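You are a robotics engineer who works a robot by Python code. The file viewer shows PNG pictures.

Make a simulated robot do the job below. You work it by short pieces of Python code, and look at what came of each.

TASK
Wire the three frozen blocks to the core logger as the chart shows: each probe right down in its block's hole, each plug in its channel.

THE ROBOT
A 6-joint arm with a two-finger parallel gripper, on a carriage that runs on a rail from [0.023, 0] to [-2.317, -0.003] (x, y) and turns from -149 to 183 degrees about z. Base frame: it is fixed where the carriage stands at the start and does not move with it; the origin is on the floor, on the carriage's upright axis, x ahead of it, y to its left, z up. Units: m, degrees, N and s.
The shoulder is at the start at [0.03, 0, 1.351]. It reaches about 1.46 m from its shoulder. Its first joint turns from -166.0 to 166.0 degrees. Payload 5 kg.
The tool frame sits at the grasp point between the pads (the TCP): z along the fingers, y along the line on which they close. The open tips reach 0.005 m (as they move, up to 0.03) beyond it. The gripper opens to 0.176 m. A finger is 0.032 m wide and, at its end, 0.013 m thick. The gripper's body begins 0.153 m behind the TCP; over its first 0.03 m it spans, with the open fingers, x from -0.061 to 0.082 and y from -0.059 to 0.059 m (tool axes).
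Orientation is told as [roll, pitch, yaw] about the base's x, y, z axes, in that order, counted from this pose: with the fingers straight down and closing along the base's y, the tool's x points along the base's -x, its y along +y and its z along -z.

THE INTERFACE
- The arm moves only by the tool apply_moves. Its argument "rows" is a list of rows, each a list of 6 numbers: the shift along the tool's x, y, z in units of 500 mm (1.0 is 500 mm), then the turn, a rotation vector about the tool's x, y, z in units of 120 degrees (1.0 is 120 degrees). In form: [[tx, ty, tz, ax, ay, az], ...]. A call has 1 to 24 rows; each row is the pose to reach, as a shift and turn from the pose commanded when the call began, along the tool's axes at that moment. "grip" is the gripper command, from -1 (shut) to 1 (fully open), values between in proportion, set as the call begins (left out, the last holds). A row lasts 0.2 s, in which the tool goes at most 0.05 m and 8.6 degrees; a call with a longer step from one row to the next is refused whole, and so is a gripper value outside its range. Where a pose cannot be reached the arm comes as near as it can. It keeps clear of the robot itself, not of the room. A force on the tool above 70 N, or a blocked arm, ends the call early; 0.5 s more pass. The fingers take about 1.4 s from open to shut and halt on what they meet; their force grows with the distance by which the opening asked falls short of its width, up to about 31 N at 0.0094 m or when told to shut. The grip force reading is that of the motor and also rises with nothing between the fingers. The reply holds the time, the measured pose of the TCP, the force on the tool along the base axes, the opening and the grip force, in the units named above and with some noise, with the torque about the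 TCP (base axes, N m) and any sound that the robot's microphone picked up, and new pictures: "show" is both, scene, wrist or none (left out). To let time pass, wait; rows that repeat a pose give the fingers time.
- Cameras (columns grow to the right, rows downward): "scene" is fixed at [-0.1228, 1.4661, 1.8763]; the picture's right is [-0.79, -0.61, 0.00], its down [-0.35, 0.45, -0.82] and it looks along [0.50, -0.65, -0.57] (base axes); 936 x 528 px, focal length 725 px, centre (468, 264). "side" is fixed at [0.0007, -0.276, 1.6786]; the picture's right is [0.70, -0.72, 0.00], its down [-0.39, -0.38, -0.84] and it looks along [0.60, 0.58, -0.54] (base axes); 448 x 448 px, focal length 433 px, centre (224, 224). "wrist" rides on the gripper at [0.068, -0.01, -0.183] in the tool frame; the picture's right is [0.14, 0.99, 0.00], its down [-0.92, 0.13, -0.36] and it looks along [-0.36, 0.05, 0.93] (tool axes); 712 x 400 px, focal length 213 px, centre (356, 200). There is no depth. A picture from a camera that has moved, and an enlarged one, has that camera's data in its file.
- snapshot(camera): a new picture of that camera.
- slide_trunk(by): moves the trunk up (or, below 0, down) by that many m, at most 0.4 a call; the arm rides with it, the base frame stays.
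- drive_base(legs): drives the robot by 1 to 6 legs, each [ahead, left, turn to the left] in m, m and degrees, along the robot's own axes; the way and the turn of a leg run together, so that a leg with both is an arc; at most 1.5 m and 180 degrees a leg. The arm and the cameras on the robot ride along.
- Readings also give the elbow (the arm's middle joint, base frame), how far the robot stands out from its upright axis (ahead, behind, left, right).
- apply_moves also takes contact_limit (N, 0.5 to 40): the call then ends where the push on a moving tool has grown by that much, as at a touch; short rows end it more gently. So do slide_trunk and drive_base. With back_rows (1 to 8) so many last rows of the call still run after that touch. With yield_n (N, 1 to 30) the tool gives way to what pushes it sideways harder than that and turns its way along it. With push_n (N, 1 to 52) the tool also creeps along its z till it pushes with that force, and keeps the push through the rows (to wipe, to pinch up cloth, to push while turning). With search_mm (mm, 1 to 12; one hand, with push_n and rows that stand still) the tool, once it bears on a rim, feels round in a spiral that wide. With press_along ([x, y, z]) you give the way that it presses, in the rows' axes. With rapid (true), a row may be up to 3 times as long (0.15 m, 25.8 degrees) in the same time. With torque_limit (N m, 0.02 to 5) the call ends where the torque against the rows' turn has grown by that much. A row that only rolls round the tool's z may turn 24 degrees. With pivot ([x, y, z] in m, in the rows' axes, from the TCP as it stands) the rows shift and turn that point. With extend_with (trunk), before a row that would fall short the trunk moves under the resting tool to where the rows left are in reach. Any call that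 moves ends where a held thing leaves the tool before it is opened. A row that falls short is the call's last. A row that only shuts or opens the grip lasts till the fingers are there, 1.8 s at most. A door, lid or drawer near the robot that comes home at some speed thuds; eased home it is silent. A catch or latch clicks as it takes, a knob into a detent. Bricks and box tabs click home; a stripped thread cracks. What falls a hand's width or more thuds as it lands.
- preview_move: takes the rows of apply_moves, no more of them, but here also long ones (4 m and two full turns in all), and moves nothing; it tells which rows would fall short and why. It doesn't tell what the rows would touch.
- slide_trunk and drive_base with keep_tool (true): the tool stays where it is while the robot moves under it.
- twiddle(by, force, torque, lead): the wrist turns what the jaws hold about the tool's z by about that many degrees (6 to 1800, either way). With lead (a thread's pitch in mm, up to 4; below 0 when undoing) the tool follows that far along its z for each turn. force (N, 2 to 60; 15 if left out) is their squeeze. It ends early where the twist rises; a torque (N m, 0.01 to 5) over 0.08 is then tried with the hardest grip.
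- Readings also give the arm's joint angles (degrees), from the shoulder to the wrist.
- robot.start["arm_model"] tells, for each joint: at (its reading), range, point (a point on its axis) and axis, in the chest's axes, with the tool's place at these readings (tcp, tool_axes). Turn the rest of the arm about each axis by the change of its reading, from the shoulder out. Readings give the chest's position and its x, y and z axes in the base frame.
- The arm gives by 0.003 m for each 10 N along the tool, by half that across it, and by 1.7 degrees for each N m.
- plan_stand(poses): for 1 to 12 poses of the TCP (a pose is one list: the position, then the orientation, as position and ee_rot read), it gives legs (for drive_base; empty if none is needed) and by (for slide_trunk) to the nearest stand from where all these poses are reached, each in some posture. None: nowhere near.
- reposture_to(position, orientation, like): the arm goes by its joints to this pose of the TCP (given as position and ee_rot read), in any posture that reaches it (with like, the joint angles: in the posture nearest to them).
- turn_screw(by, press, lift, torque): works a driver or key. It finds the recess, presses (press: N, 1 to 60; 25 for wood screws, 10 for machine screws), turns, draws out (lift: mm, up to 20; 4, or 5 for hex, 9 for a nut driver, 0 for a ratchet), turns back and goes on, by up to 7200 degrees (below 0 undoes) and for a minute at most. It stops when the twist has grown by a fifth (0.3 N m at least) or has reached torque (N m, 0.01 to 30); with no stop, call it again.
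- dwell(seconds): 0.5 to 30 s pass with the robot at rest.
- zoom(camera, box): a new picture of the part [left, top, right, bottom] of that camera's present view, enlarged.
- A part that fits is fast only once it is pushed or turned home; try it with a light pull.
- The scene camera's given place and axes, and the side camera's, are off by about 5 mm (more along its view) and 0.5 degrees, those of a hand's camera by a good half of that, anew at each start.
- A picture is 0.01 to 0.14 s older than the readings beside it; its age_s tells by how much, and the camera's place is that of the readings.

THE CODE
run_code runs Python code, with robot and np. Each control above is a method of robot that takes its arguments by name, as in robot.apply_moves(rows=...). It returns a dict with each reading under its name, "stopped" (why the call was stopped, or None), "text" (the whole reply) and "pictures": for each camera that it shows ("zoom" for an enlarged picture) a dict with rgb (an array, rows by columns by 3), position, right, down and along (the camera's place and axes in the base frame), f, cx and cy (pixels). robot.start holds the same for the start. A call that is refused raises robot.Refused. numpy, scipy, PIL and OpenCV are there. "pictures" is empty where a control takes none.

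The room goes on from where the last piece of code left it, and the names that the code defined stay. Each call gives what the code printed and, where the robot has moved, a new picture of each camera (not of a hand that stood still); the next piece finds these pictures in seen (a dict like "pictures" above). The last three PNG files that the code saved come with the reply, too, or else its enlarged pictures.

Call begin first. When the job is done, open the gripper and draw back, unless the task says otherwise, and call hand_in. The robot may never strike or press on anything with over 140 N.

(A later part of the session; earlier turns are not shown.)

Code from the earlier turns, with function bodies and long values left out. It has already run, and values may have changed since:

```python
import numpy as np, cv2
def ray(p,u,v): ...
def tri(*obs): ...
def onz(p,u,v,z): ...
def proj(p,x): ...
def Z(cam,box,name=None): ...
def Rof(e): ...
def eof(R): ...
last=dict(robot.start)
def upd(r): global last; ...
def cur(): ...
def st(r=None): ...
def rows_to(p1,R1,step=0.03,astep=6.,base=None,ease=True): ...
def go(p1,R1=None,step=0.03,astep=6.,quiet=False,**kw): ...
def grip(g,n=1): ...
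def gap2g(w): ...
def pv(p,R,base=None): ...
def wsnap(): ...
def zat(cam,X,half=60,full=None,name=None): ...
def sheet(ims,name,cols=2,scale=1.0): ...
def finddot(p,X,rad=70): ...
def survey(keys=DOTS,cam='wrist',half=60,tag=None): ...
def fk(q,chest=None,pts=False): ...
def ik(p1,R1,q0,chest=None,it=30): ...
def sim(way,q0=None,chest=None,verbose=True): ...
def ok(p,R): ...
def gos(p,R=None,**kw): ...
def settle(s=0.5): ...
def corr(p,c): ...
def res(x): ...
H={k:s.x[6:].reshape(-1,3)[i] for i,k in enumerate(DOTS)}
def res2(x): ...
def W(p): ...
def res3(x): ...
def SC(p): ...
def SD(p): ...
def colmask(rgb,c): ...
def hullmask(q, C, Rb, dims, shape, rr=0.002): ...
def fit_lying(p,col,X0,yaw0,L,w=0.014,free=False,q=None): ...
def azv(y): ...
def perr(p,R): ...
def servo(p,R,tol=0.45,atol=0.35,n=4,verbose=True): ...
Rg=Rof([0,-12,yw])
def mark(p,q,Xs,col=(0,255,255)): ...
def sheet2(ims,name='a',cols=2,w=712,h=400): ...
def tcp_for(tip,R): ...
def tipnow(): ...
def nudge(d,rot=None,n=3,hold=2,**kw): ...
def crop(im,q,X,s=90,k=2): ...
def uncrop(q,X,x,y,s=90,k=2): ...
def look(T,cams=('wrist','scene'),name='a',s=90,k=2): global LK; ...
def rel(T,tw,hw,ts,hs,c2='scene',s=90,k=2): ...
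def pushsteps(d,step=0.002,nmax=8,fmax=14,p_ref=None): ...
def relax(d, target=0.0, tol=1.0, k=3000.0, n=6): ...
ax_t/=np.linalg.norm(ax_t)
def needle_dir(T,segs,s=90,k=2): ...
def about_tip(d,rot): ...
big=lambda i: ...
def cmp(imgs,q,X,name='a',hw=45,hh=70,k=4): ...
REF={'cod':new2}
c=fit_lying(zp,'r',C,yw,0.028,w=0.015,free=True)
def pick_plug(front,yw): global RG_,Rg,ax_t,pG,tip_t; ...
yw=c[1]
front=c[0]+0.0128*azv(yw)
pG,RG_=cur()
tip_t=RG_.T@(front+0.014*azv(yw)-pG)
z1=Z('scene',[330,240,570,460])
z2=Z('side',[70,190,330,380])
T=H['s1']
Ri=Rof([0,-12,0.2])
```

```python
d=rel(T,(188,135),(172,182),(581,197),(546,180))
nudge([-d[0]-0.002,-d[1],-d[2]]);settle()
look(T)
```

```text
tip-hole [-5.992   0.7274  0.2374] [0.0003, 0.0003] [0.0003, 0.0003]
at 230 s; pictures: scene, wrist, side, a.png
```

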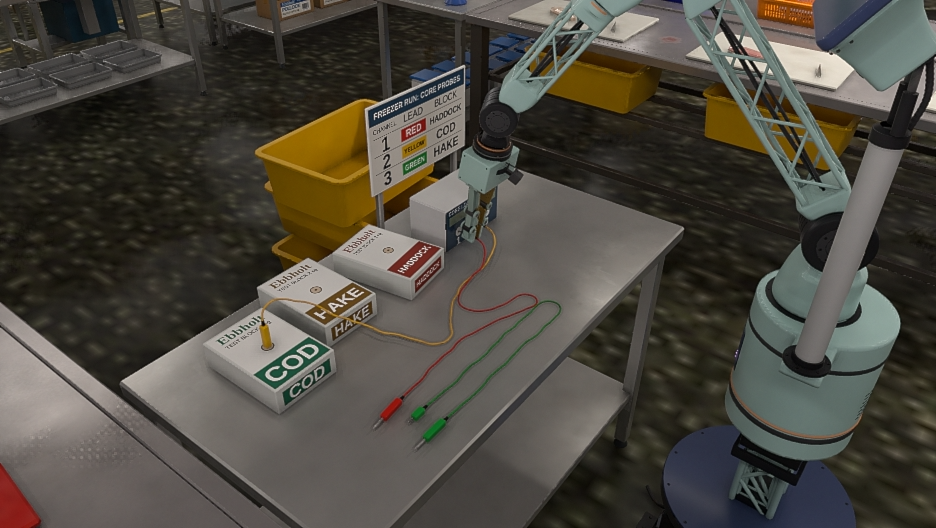

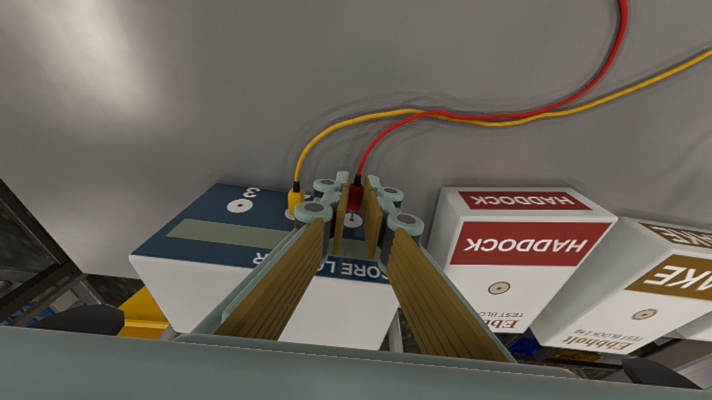

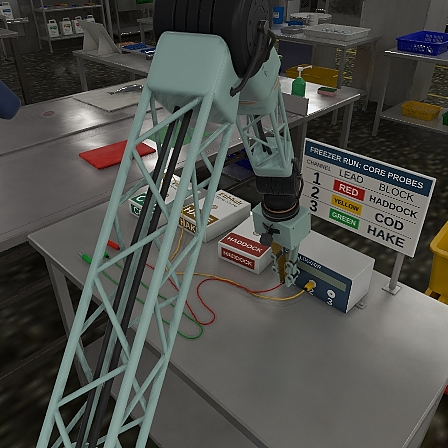

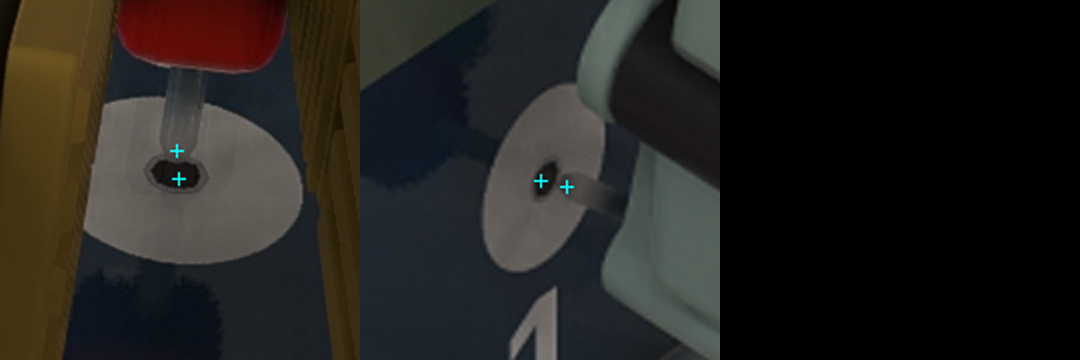

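```python
d=rel(T,(179,160),(176,174),(561,185),(546,180))
p_a=cur()[0]
r=nudge([0.007,-d[1]*0.7,-d[2]*0.7],n=7,hold=1,contact_limit=6);settle();print(r['stopped'],(cur()[0]-p_a)*1000,last['mean force'])
if not r['stopped']: pushsteps([1,0,0],nmax=10,fmax=16,p_ref=p_a)
look(T)
```

```text
tip-hole [-2.1719  0.0129  0.2972] [0.0001, 0.0001] [0.0, 0.0]
None [ 7.7 -1.5 -1.6] [-3.07, 1.47, -0.52]
0 9.8 [-2.57  1.58 -0.19] [0.05, 0.08, 0.03] 0.0151 [] None
1 11.6 [-4.48  1.91  0.11] [0.09, 0.12, 0.09] 0.0151 [] None
2 12.4 [-7.4   1.71  0.49] [0.05, 0.17, 0.07] 0.0151 [] None
3 14.6 [-11.25   1.85   0.7 ] [0.08, 0.28, 0.11] 0.0151 [] None
4 16.5 [-8.95  2.04 -0.21] [0.04, 0.23, 0.06] 0.0151 ['heard: snap'] None
5 17.7 [-10.31   2.1    0.31] [0.09, 0.21, 0.03] 0.0151 [] None
6 17.8 [-15.05   0.85   1.28] [0.05, 0.28, 0.0] 0.0149 [] None
7 17.8 [-19.16   1.22   1.92] [0.03, 0.28, -0.03] 0.0149 [] None
at 241 s; pictures: scene, wrist, side, a.png
```

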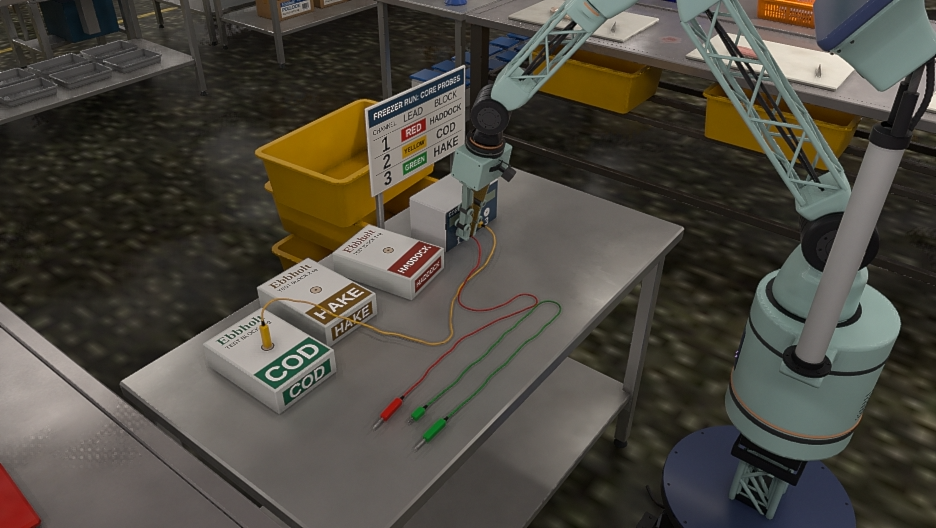

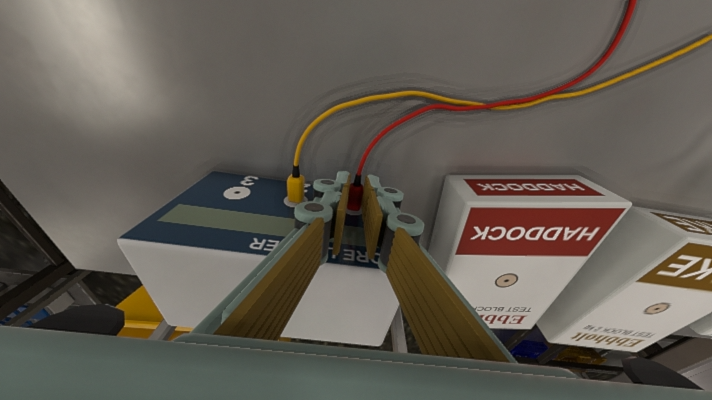

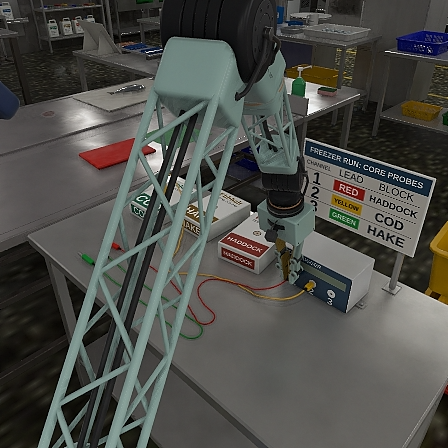

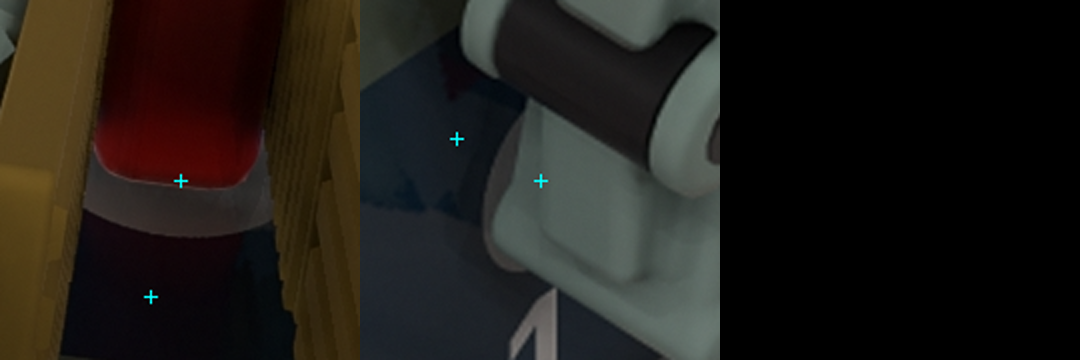

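```python
relax([1,0,0],2.5,tol=1.5,k=2500)
grip(gap2g(0.028));settle();st()
gos(cur()[0]+[-0.008,0,0.05],step=0.008)
gos(cur()[0]+[0.0,0,0.06],step=0.015)
M=(H['s1']+H['s2'])/2+[-0.015,0,0]
z1=zat('wrist',M,70);z2=zat('scene',M,45);z3=zat('side',M,38);sheet2([z1,z2,z3])
```

```text
relax 3 [-2.92  2.28 -0.45] [0.7945 0.2452 0.9161]
t 246.5 p [0.7945 0.2452 0.9162] e [0.1, -11.9, 0.5] F [0.0, 0.1, -0.7] T [0.0, -0.05, 0.01] gap 0.0282 0.1 j [-19.4, 35.4, 0.0, 106.8, -8.5, 26.7, 26.1] stop None
t 248.3 p [0.7864 0.2468 0.9671] e [0.2, -12.2, 0.5] F [-0.5, 0.2, -0.4] T [0.03, -0.02, 0.01] gap 0.0282 0.0 j [-19.6, 31.7, 0.0, 106.2, -7.5, 30.9, 25.2] stop None
t 249.6 p [0.7872 0.2463 1.0259] e [0.2, -12.1, 0.4] F [-0.1, 0.2, 0.5] T [0.01, 0.05, -0.01] gap 0.0282 0.0 j [-19.6, 28.5, 0.0, 103.4, -6.4, 36.9, 23.9] stop None
at 250 s; pictures: scene, wrist, side, a.png
```

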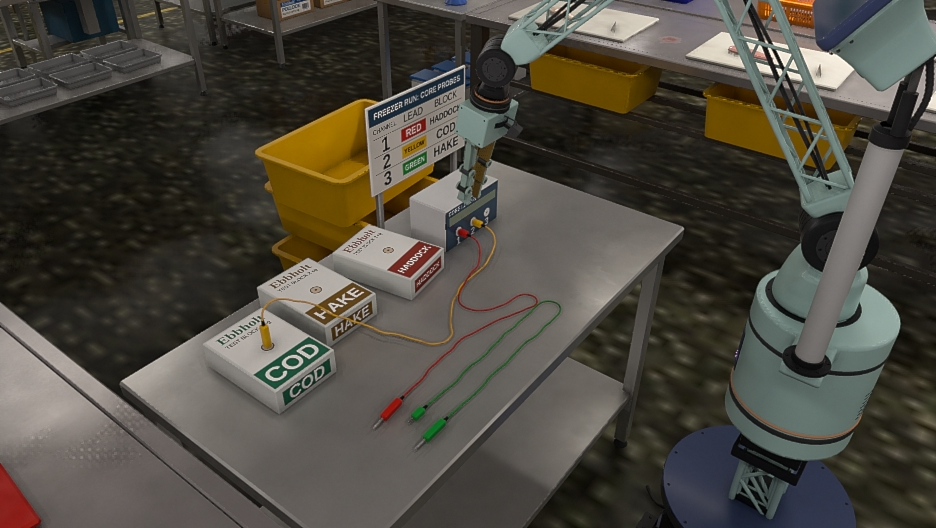

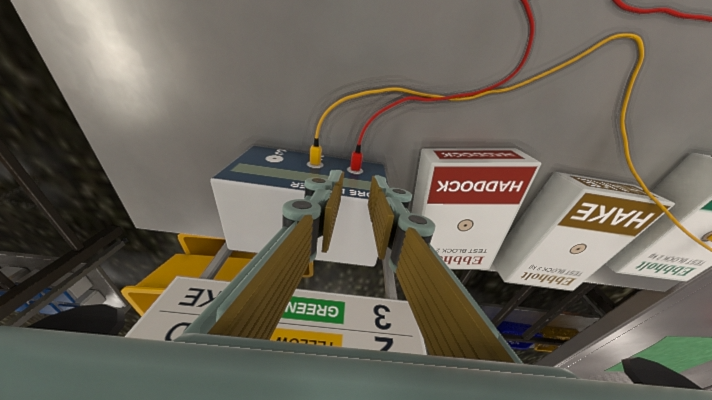

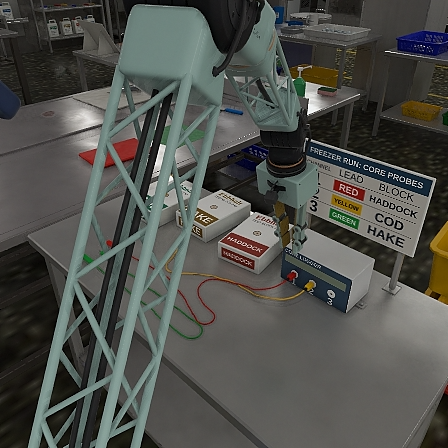

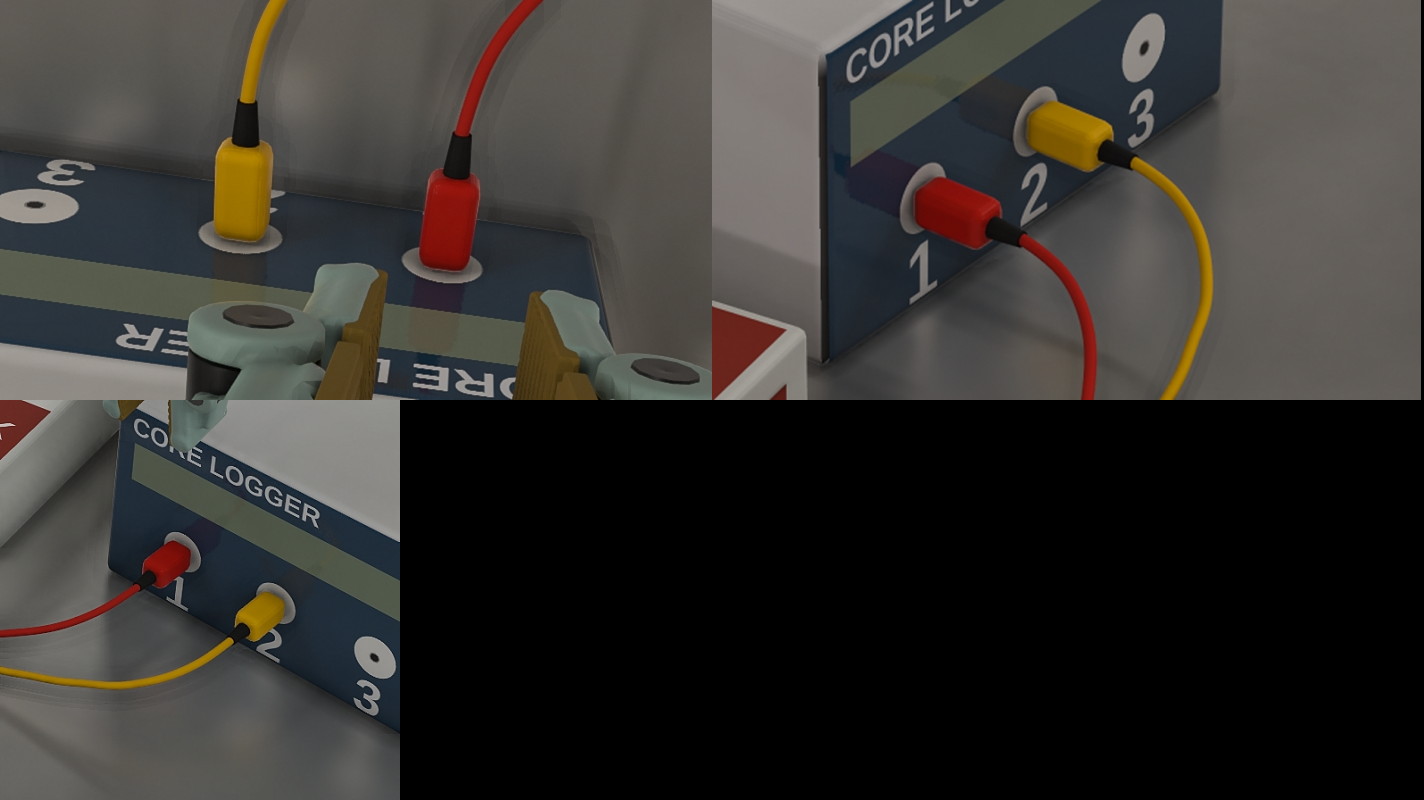

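```python
C=np.array([0.565,0.778,0.857]);yw=97
Rp=Rof([0,45,yw-180])
sim([([0.66,0.50,1.08],[0,0,-40]),(C+[0,0,0.09],Rp),(C+[0,0,0.025],Rp),(C+[0,0,0.14],Rp),([0.68,0.66,1.08],[0,0,-55]),([0.80,0.50,1.06],[0,-46,-20]),([0.86,0.447,0.95],[0,-46,-20])])
gos([0.72,0.30,1.07],[0,-6,-10],grip=gap2g(0.04))
gos([0.62,0.58,1.08],[0,10,-50])
gos(C+[0,0,0.075]-0.01*azv(yw),Rp);settle()
zp=zat('wrist',C,60);c=fit_lying(zp,'r',C,yw,0.055,w=0.015,free=True)
sheet2([c[2]],cols=1)
```

```text
[0.66 0.5  1.08] [  0.   0. -40.] q [-38.  31.  89.  -0.  59.  78.] minwrist 39 margin 44 err 0.0
[0.565 0.778 0.947] [  0.  45. -83.] q [-44.  42. 102.  82.  35.  56.] minwrist 35 margin 45 err 0.0
[0.565 0.778 0.882] [  0.  45. -83.] q [-44.  46. 102.  90.  34.  47.] minwrist 34 margin 45 err 0.0
[0.565 0.778 0.997] [  0.  45. -83.] q [-44.  39. 100.  76.  36.  64.] minwrist 34 margin 45 err 0.0
[0.68 0.66 1.08] [  0.   0. -55.] q [-45.  42.  68.  -0.  70. 100.] minwrist 36 margin 45 err 0.0
[0.8  0.5  1.06] [  0. -46. -20.] q [-47.  36.  96. -64.  47. 113.] minwrist 47 margin 46 err 0.0
[0.86  0.447 0.95 ] [  0. -46. -20.] q [-41.  43.  99. -76.  40. 124.] minwrist 40 margin 48 err 0.0
t 251.0 p [0.7201 0.3017 1.0708] e [-0.4, -6.3, -10.0] F [0.1, 1.4, 1.0] T [-0.08, 0.07, -0.03] gap 0.0399 0.1 j [-25.3, 25.6, 0.0, 101.4, -5.2, 48.2, 38.6] stop None
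t 253.5 p [0.6183 0.5779 1.0808] e [-0.4, 9.9, -49.8] F [-0.1, -0.7, 0.3] T [0.07, 0.05, 0.01] gap 0.0399 0.1 j [-40.5, 33.3, 0.0, 86.2, 11.1, 61.4, 84.9] stop None
t 255.8 p [0.5679 0.7677 0.933 ] e [-0.1, 45.2, -83.1] F [-0.5, -0.9, 0.5] T [-0.04, -0.06, -0.04] gap 0.0399 0.0 j [-43.3, 42.7, 0.0, 102.5, 84.4, 35.1, 53.2] stop None
fit r [0.5646 0.7811] yaw 96.54 [0.0523 0.0143] rms 0.77
at 256 s; pictures: scene, wrist, side, a.png
```

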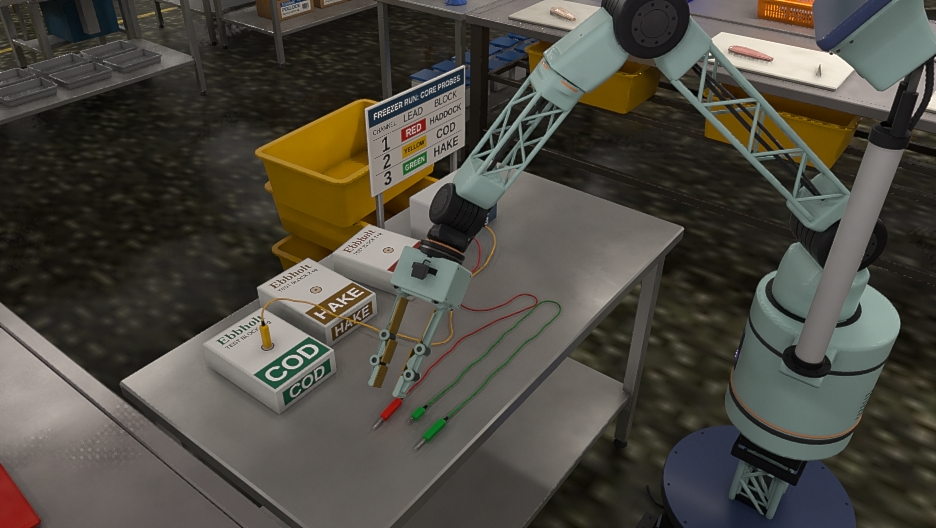

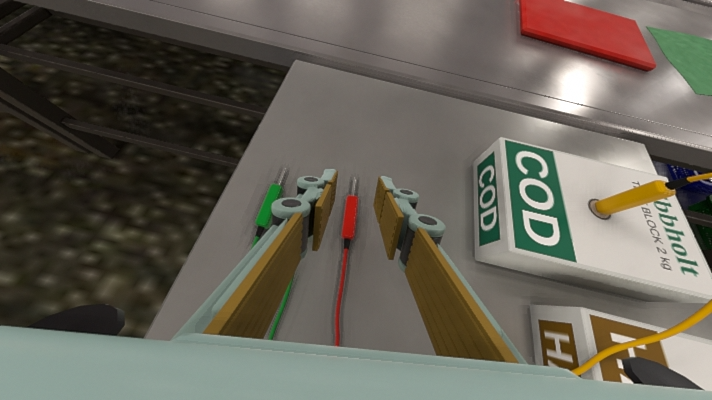

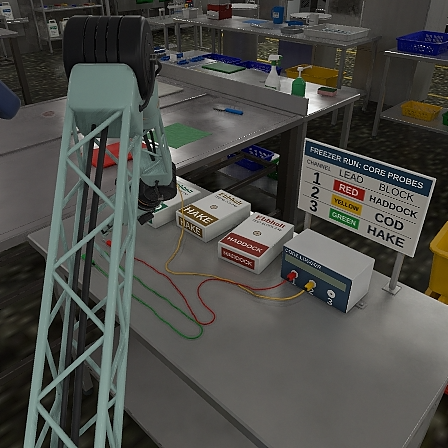

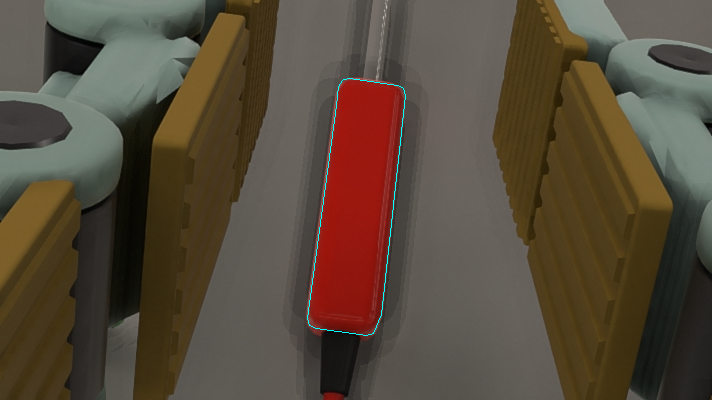

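```python
def pick_probe(C,yw):
    global pG,RG_,tip_t,ax_t,Rp
    Rp=Rof([0,45,yw-180]);pg=C-0.0135*azv(yw);pg[2]=0.8815
    gos(pg+[0,0,0.018],Rp,step=0.008,grip=gap2g(0.026),quiet=True);settle()
    e=perr(pg+[0,0,0.018],Rp);print(e)
    r=nudge([e[0][0]/2000,e[0][1]/2000,-0.023],n=15,hold=0,contact_limit=3);print(r['stopped']);settle();st()
    assert cur()[0][2]<0.8845
    nudge([0,0,0.0006],n=1,hold=1)
    z1=zat('wrist',C,60);z2=zat('scene',C,45)
    grip(-1);settle();st();print(last['mean force'])
    pG,RG_=cur()
    ax_t=RG_.T@azv(yw);ax_t[1]=0;ax_t/=np.linalg.norm(ax_t)
    tip_t=RG_.T@(C+0.057*azv(yw)-pG);tip_t[1]=-0.001;print(tip_t,ax_t)
    z3=zat('wrist',C,60);z4=zat('scene',C,45)
    sheet2([z1,z2,z3,z4])
yw=c[1];C=c[0]-0.001*azv(yw)
pick_probe(C,yw)
```

```text
(array([-0.3392, -2.0696, -0.9   ]), array([-0.0162,  0.1405,  0.0792]))
stopped in row 14: the force on the tool changed by as much as was asked; the commanded pose now lies on the row's line, as far along as the tool got
t 261.9 p [0.5647 0.7678 0.8808] e [0.2, 45.0, -83.4] F [0.7, -0.3, -0.7] T [0.01, 0.0, 0.01] gap 0.0261 0.2 j [-43.5, 46.0, 0.0, 103.8, 91.4, 34.3, 45.1] stop None
t 263.7 p [0.5652 0.7677 0.8831] e [0.2, 45.0, -83.4] F [-0.3, 0.9, 0.5] T [0.0, 0.02, -0.01] gap 0.0152 30.5 j [-43.5, 46.0, 0.0, 103.8, 91.3, 34.3, 45.3] stop None
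[0.45, -0.27, -0.21]
[ 0.031  -0.001   0.0672] [0.7071 0.     0.7071]
at 264 s; pictures: scene, wrist, side, a.png
```

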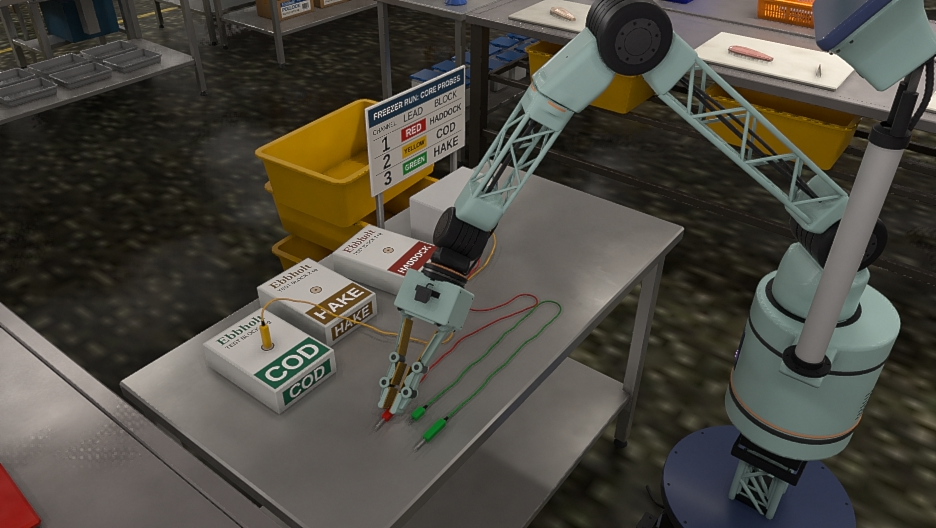

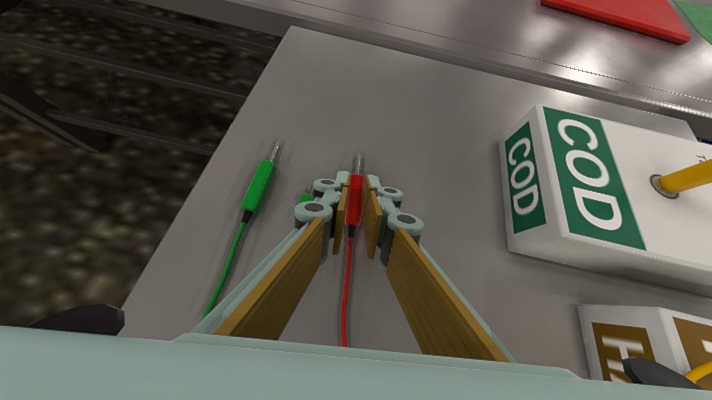

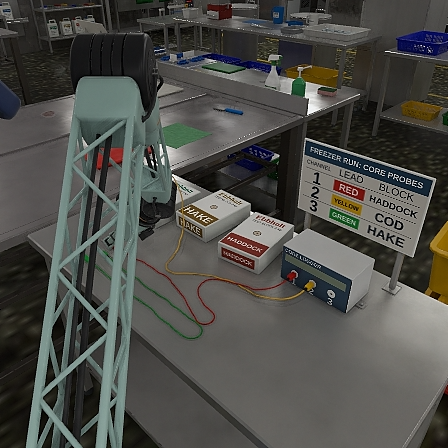

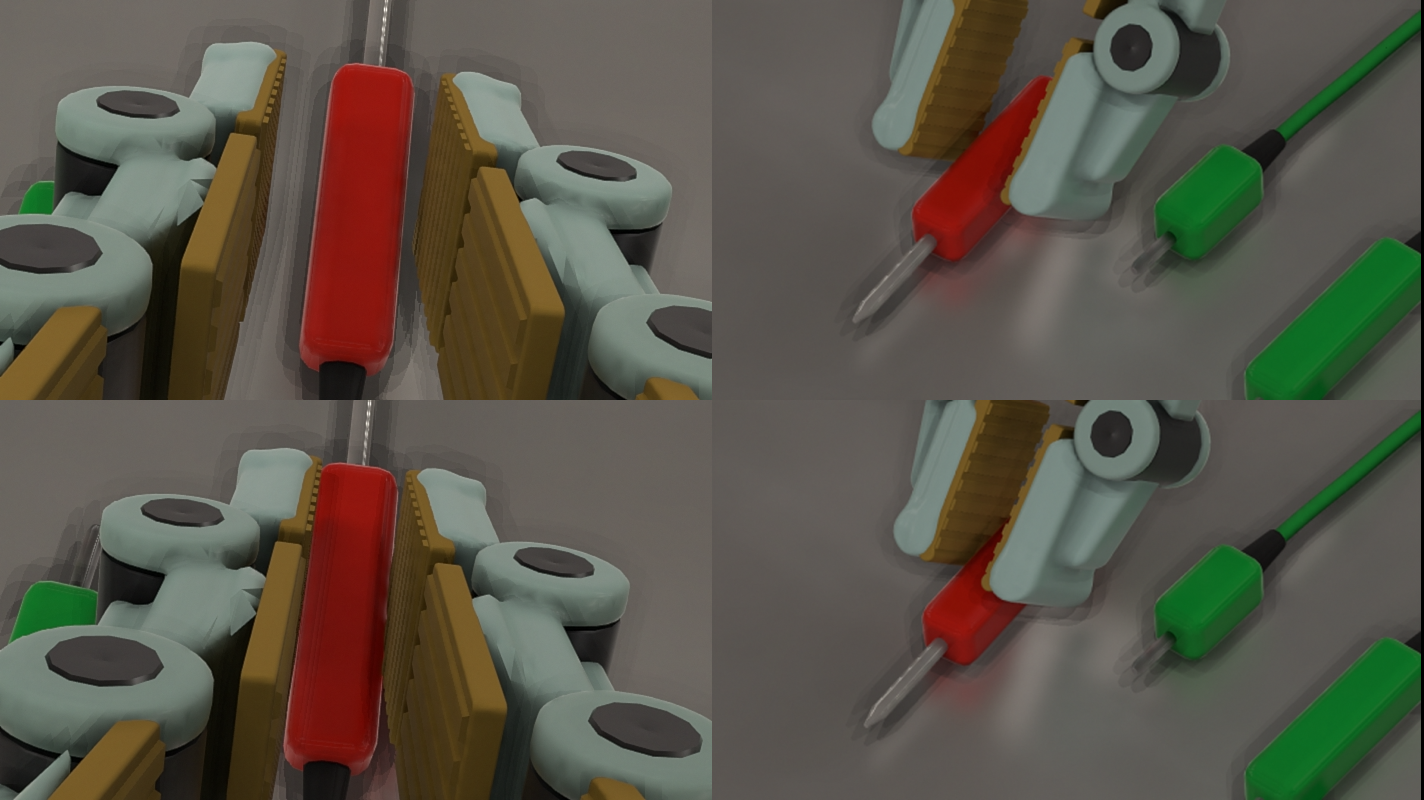

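```python
T=H['had'];Ri=Rof([0,-46,-20])
gos(pG+[0,0,0.03],Rp,step=0.008)
gos(pG+[0.01,0,0.15],Rp,step=0.015)
gos([0.62,0.76,1.08],[0,0,-55],step=0.012,astep=3)
gos([0.68,0.73,1.09],Ri,step=0.012,astep=3)
gos([0.80,0.55,1.07],Ri,step=0.012,astep=3)
z2=Z('scene',[300,180,600,400]);z3=Z('side',[110,150,340,380])
sheet2([z2,z3])
```

```text
t 265.2 p [0.5657 0.7673 0.9128] e [-0.1, 45.4, -83.7] F [0.5, -1.2, -1.1] T [0.03, -0.05, -0.04] gap 0.0152 30.5 j [-43.4, 43.9, 0.0, 103.5, 88.1, 34.6, 49.4] stop None
t 267.4 p [0.575  0.7689 1.0325] e [-0.1, 44.8, -83.4] F [0.1, -0.2, -1.7] T [0.0, 0.01, -0.01] gap 0.0152 30.9 j [-43.1, 36.7, 0.0, 99.3, 71.4, 36.8, 69.1] stop None
t 271.6 p [0.6219 0.759  1.0804] e [0.0, -0.1, -55.2] F [0.2, 0.0, -0.6] T [-0.01, -0.03, 0.01] gap 0.0152 30.6 j [-52.1, 46.0, 0.0, 60.2, -0.1, 73.9, 107.4] stop None
t 276.0 p [0.6782 0.7313 1.0912] e [0.0, -46.0, -19.9] F [-0.7, 0.4, 0.4] T [0.04, 0.02, 0.04] gap 0.0152 30.8 j [-62.5, 44.2, 0.0, 75.5, -51.9, 64.6, 107.7] stop None
t 280.2 p [0.8   0.549 1.069] e [0.1, -45.7, -19.9] F [-1.0, -0.1, -0.5] T [0.02, -0.01, 0.02] gap 0.0152 31.4 j [-49.1, 38.6, 0.0, 90.5, -60.4, 50.2, 109.5] stop None
at 280 s; pictures: scene, wrist, side, a.png
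```

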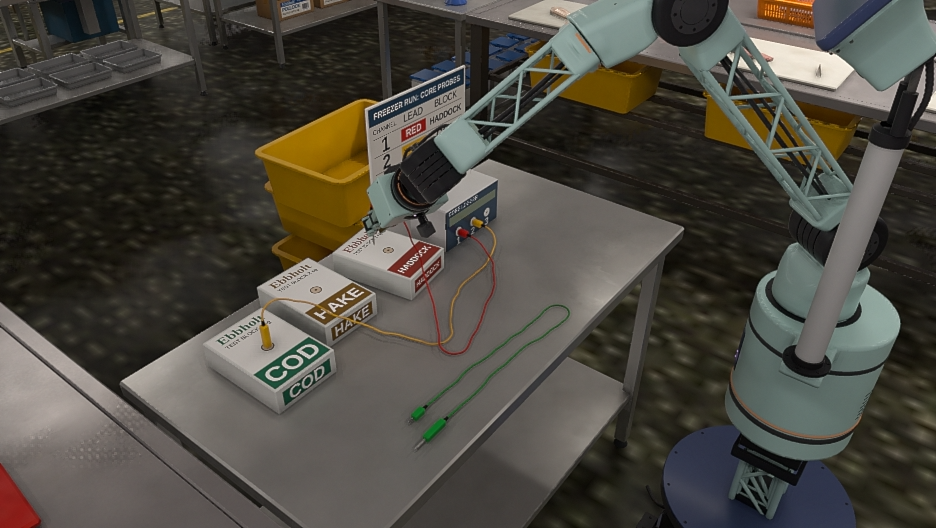

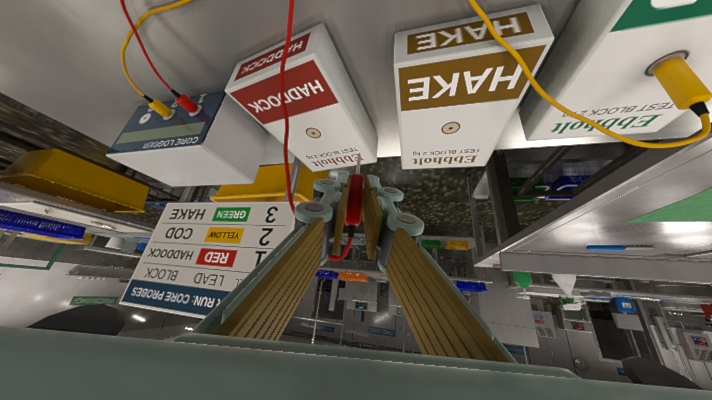

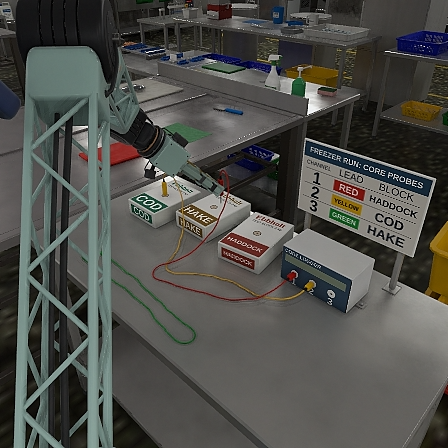

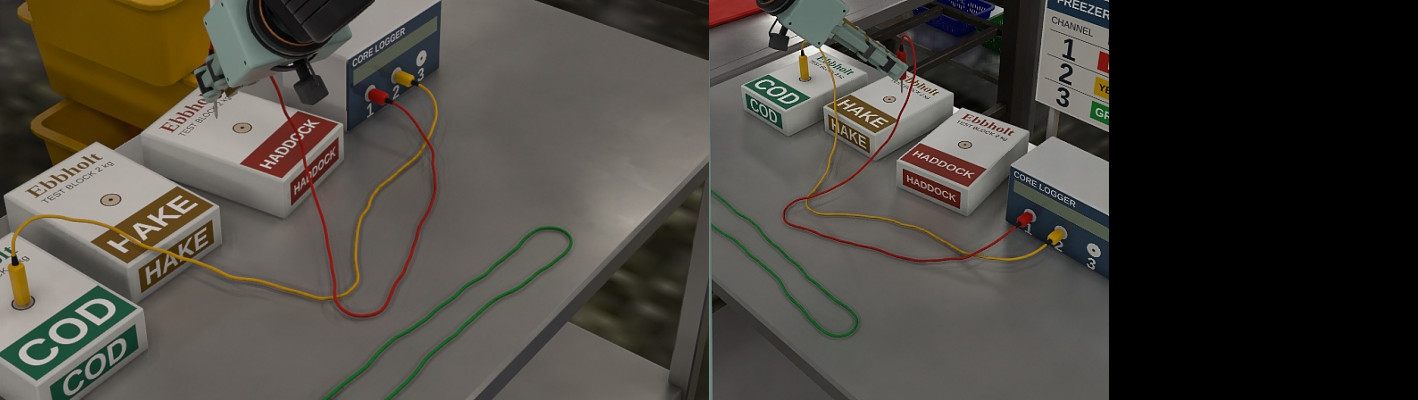

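```python
gos(tcp_for(T+[0,0,0.05],Ri),Ri,step=0.01)
gos(tcp_for(T+[0,0,0.008],Ri),Ri,step=0.006);settle();print((tipnow()-T)*1000)
look(T,('wrist','scene','side'))
```

```text
t 283.3 p [0.8572 0.4492 1.028 ] e [-0.5, -46.1, -19.7] F [0.6, -0.1, -0.7] T [0.0, 0.02, -0.03] gap 0.0152 31.0 j [-41.5, 38.6, 0.0, 96.7, -68.9, 42.9, 114.0] stop None
t 285.2 p [0.8566 0.449  0.9877] e [0.6, -46.1, -20.4] F [-0.3, -0.1, -0.5] T [-0.01, -0.03, 0.05] gap 0.0152 30.7 j [-41.4, 40.9, 0.0, 98.2, -73.2, 41.2, 120.1] stop None
[0.1919 0.2578 9.5914]
at 286 s; pictures: scene, wrist, side, a.png
```

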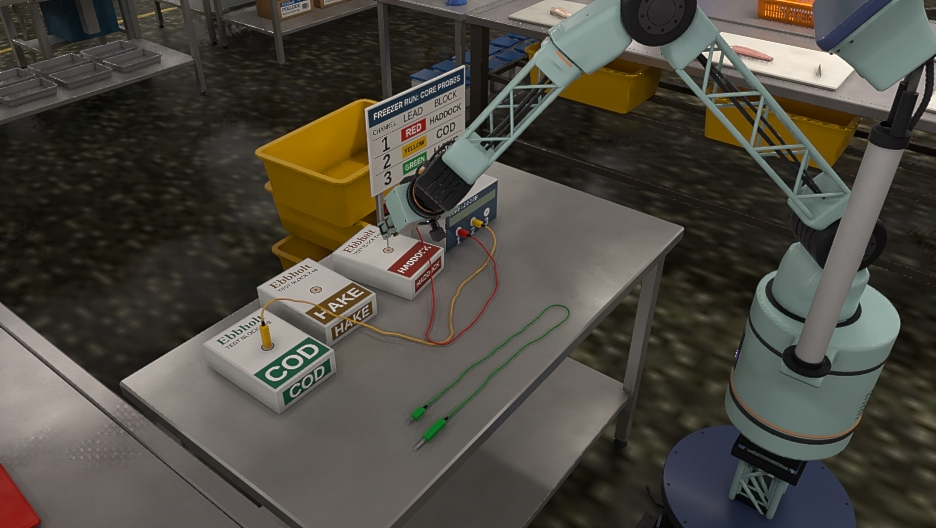

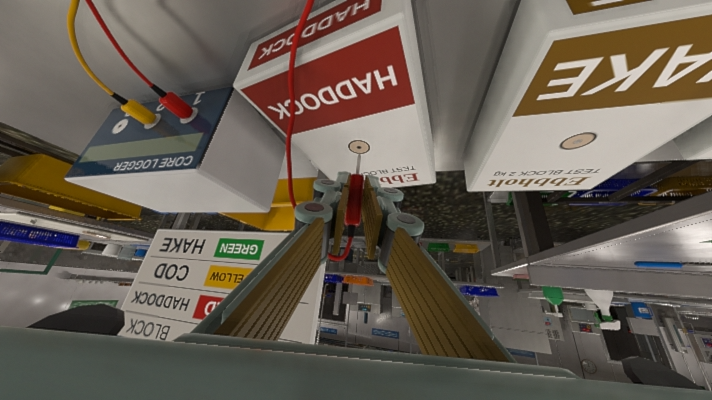

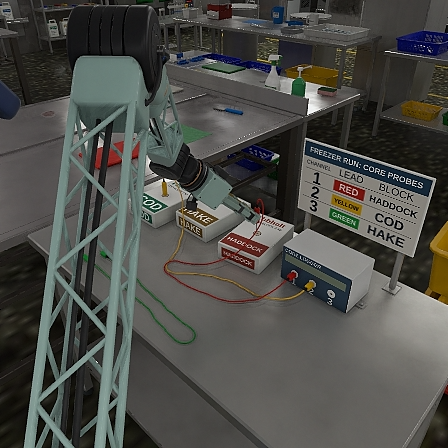

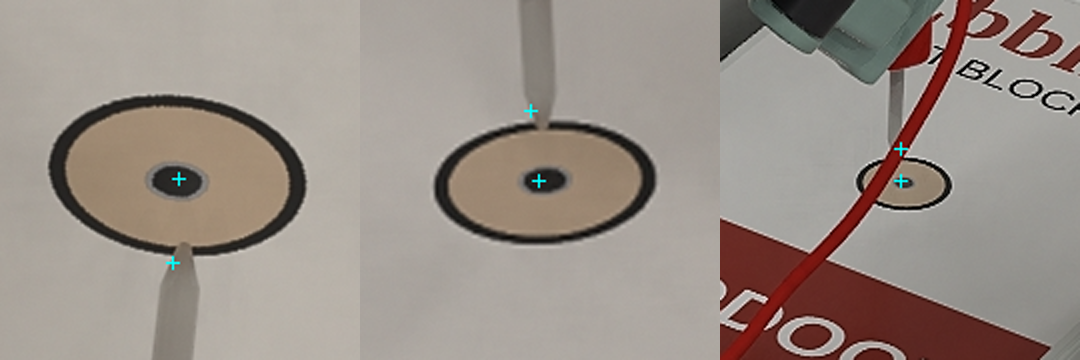

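```python
def needle_fit(T,segs,s=90,k=2):
    # segs: cam -> (base, tip, hole) in sheet px; returns axis offset at hole level, tilt
    A=[];b=[]
    for c,(a_,t_,h_) in segs.items():
        q=LK[c];o=2*s*k*list(LK).index(c)
        f=lambda x:np.array(uncrop(q,T,x[0]-o,x[1],s,k))
        sh=proj(q,T)-f(h_)
        d1=ray(q,*(f(a_)+sh))[1];d2=ray(q,*(f(t_)+sh))[1];n=np.cross(d1,d2);n/=np.linalg.norm(n)
        for hgt in(0.006,0.03):
            A.append([n[0],n[1],n[0]*hgt,n[1]*hgt]);b.append(n@(q['position']-T)-n[2]*hgt)
    x=np.linalg.lstsq(np.array(A),np.array(b),rcond=None)[0]
    print('axis at hole level mm',x[:2]*1000,'at 6mm',(x[:2]+0.006*x[2:])*1000,'top leans deg',np.degrees(x[2:]),'res',(np.array(A)@x-b)*1000)
    return x
d=rel(T,(184,242),(177,181),(543,131),(545,180))
x=needle_fit(T,dict(wrist=((173,358),(184,242),(177,181)),scene=((535,2),(541,110),(545,180)),side=((896,74),(894,138),(904,183))))
```

```text
tip-hole [-2.2316  2.0294  8.777 ] [0.0002, 0.0002] [0.0002, 0.0002]
axis at hole level mm [-2.1698  2.0735] at 6mm [-2.246   2.1009] top leans deg [-0.7279  0.2612] res [ 0.0942 -0.0498 -0.0786  0.0415 -0.0456  0.0241]
at 286 s; pictures: none, as the robot has not moved
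```

```python
nudge([-d[0],-d[1],-0.006]);settle()
look(T,('wrist','scene','side'))
```

```text
at 287 s; pictures: scene, wrist, side, a.png
```

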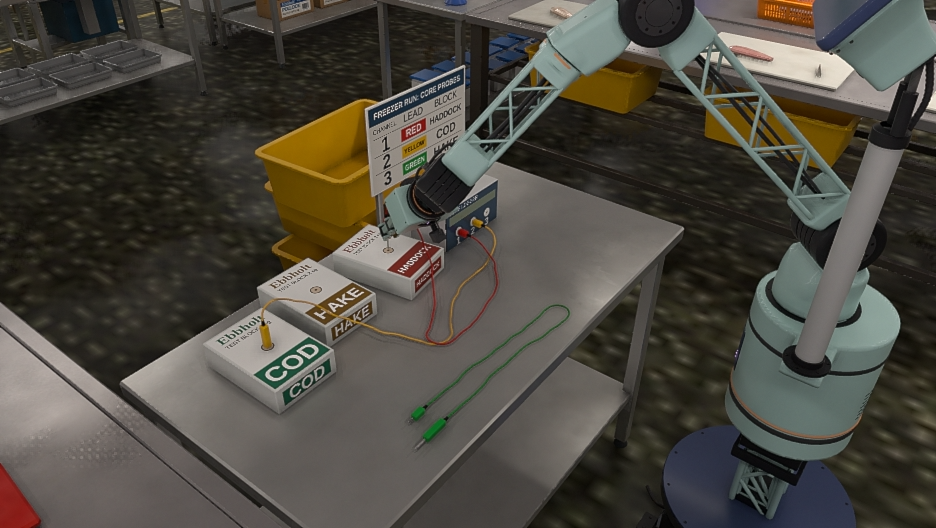

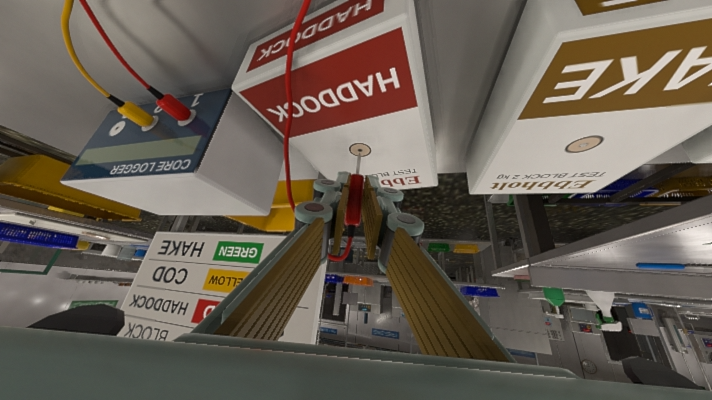

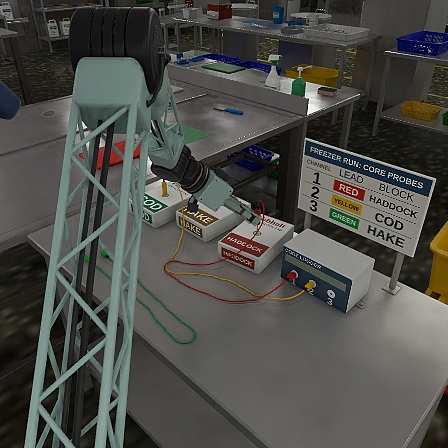

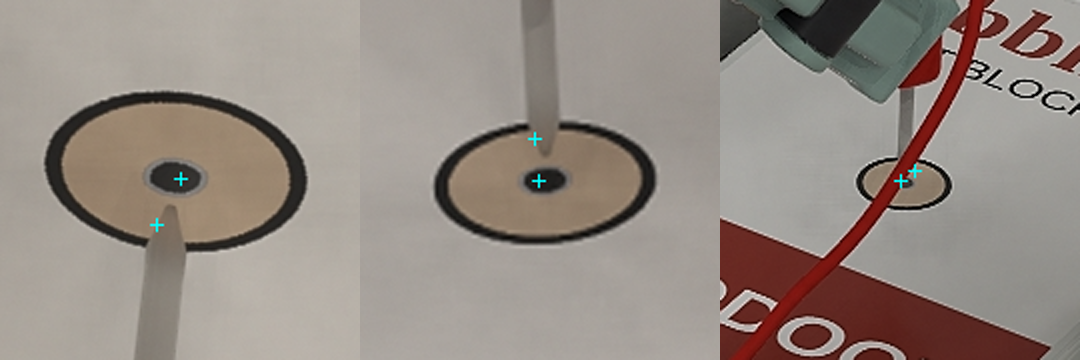

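```python
x=needle_fit(T,dict(wrist=((155,358),(171,205),(175,177)),scene=((537,2),(545,155),(545,180)),side=((907,90),(905,150),(904,183))))
p_a=cur()[0]
r=nudge([-x[0]*0.7,-x[1]*0.7,-0.014],n=12,hold=1,contact_limit=5);settle();print(r['stopped'],(cur()[0]-p_a)*1000,last['mean force'])
if not r['stopped']:
    pushsteps([0,0,-1],step=0.003,nmax=4,fmax=8,p_ref=p_a)
    pushsteps([0,0,-1],step=0.002,nmax=12,fmax=16,p_ref=p_a)
look(T,('wrist','scene','side'));bot=LK['side']
```

```text
axis at hole level mm [-0.1321 -0.0709] at 6mm [-0.2255 -0.0761] top leans deg [-0.8921 -0.0498] res [-0.0176 -0.0686  0.0147  0.0573  0.0085  0.033 ]
None [  0.    1.4 -14.1] [-0.43, 0.52, 0.44]
0 15.7 [-0.21  0.04  2.52] [0.01, -0.05, 0.02] 0.0152 [] None
1 20.2 [0.5  0.07 1.88] [-0.03, -0.03, 0.03] 0.0152 [] None
2 21.9 [ 1.05 -0.39  4.14] [-0.03, -0.11, 0.01] 0.0152 [] None
3 24.4 [ 1.04 -0.81  8.14] [-0.09, -0.22, -0.02] 0.0152 [] None
0 24.2 [ 0.89 -1.29 10.25] [-0.2, -0.23, 0.03] 0.0152 [] None
1 27.6 [ 0.72 -1.22  8.35] [-0.09, -0.17, -0.01] 0.0152 [] None
2 27.8 [ 0.78 -1.11  7.87] [-0.1, -0.18, -0.03] 0.0152 [] None
3 31.6 [ 1.1  -1.15  7.8 ] [-0.12, -0.15, -0.03] 0.0152 [] None
4 33.4 [ 0.91 -0.79  7.92] [-0.1, -0.17, -0.02] 0.0152 ['heard: snap'] None
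5 33.5 [ 0.4 -1.2 10.2] [-0.12, -0.16, -0.01] 0.0152 [] None
6 33.6 [ 1.09 -1.62 14.85] [-0.18, -0.2, -0.07] 0.0152 [] None
7 33.7 [ 1.99 -2.36 20.01] [-0.23, -0.3, -0.02] 0.0152 [] None
at 304 s; pictures: scene, wrist, side, a.png
```

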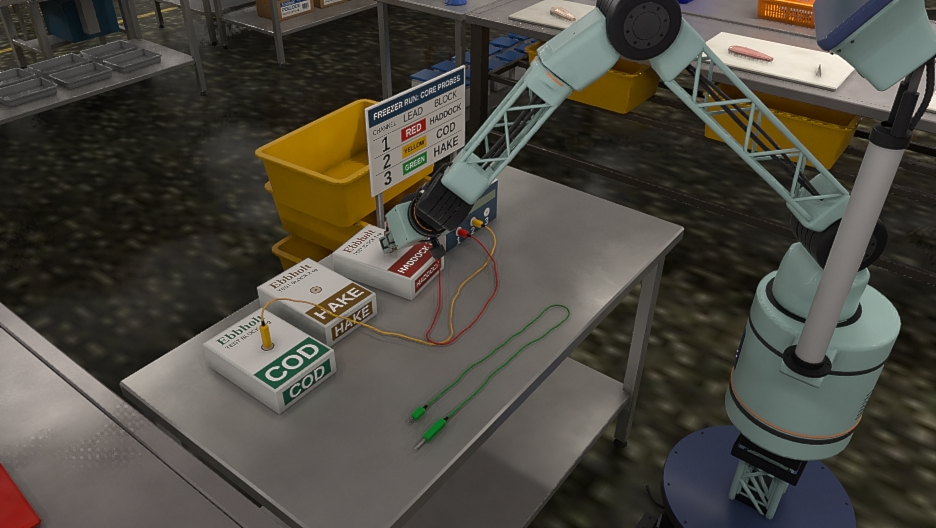

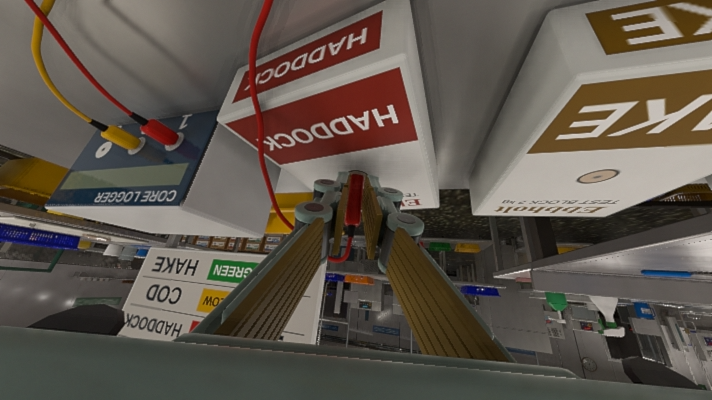

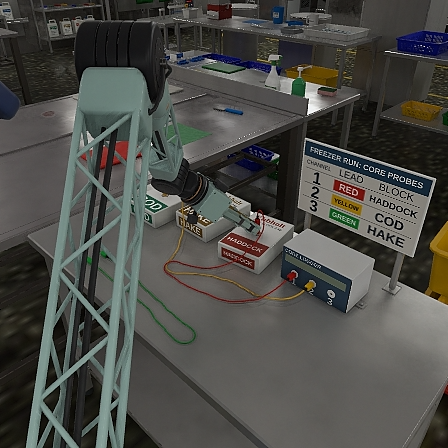

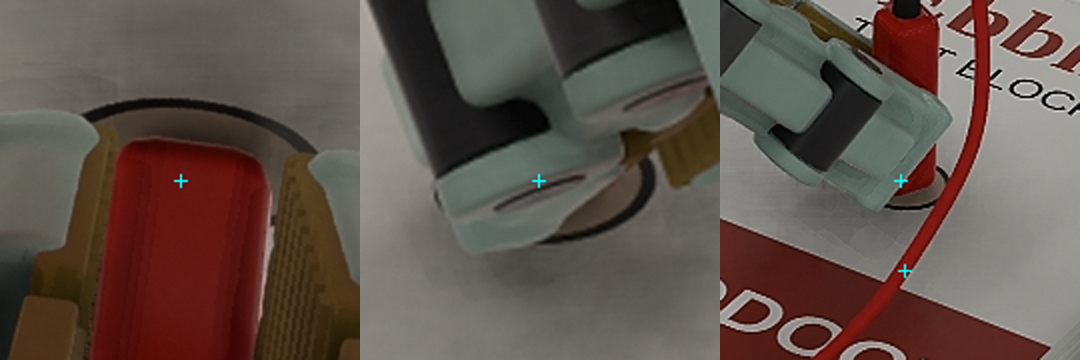

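```python
relax([0,0,-1],4.0,tol=1.5,k=2500)
grip(gap2g(0.03));settle();st()
b=-azv(-20)
gos(cur()[0]+0.06*b+[0,0,0.035],step=0.008)
gos(cur()[0]+0.04*b+[0,0,0.07],step=0.015)
new2=zat('side',T,38);cmp([bot,new2],bot,T+[0,0,0.035],hw=55,hh=85,k=3);REF['had']=new2
```

```text
relax 4 [ 1.03 -0.55  4.05] [0.8588 0.4481 0.9478]
t 310.6 p [0.8589 0.4474 0.9465] e [0.2, -46.4, -20.4] F [0.2, 1.1, -0.1] T [0.01, 0.05, 0.02] gap 0.0299 0.1 j [-41.3, 43.6, 0.0, 98.9, -77.2, 40.6, 125.2] stop None
t 312.9 p [0.8024 0.4676 0.9812] e [0.2, -46.4, -20.4] F [0.2, -0.1, -0.2] T [-0.01, 0.0, 0.0] gap 0.0299 0.0 j [-45.2, 39.7, 0.0, 102.2, -74.2, 43.0, 125.2] stop None
t 314.5 p [0.7665 0.4812 1.0513] e [0.4, -46.2, -20.4] F [0.0, 0.5, -0.7] T [-0.04, 0.02, -0.04] gap 0.0299 0.0 j [-47.8, 34.4, 0.0, 102.3, -67.7, 46.2, 118.9] stop None
at 314 s; pictures: scene, wrist, side, a.png
```

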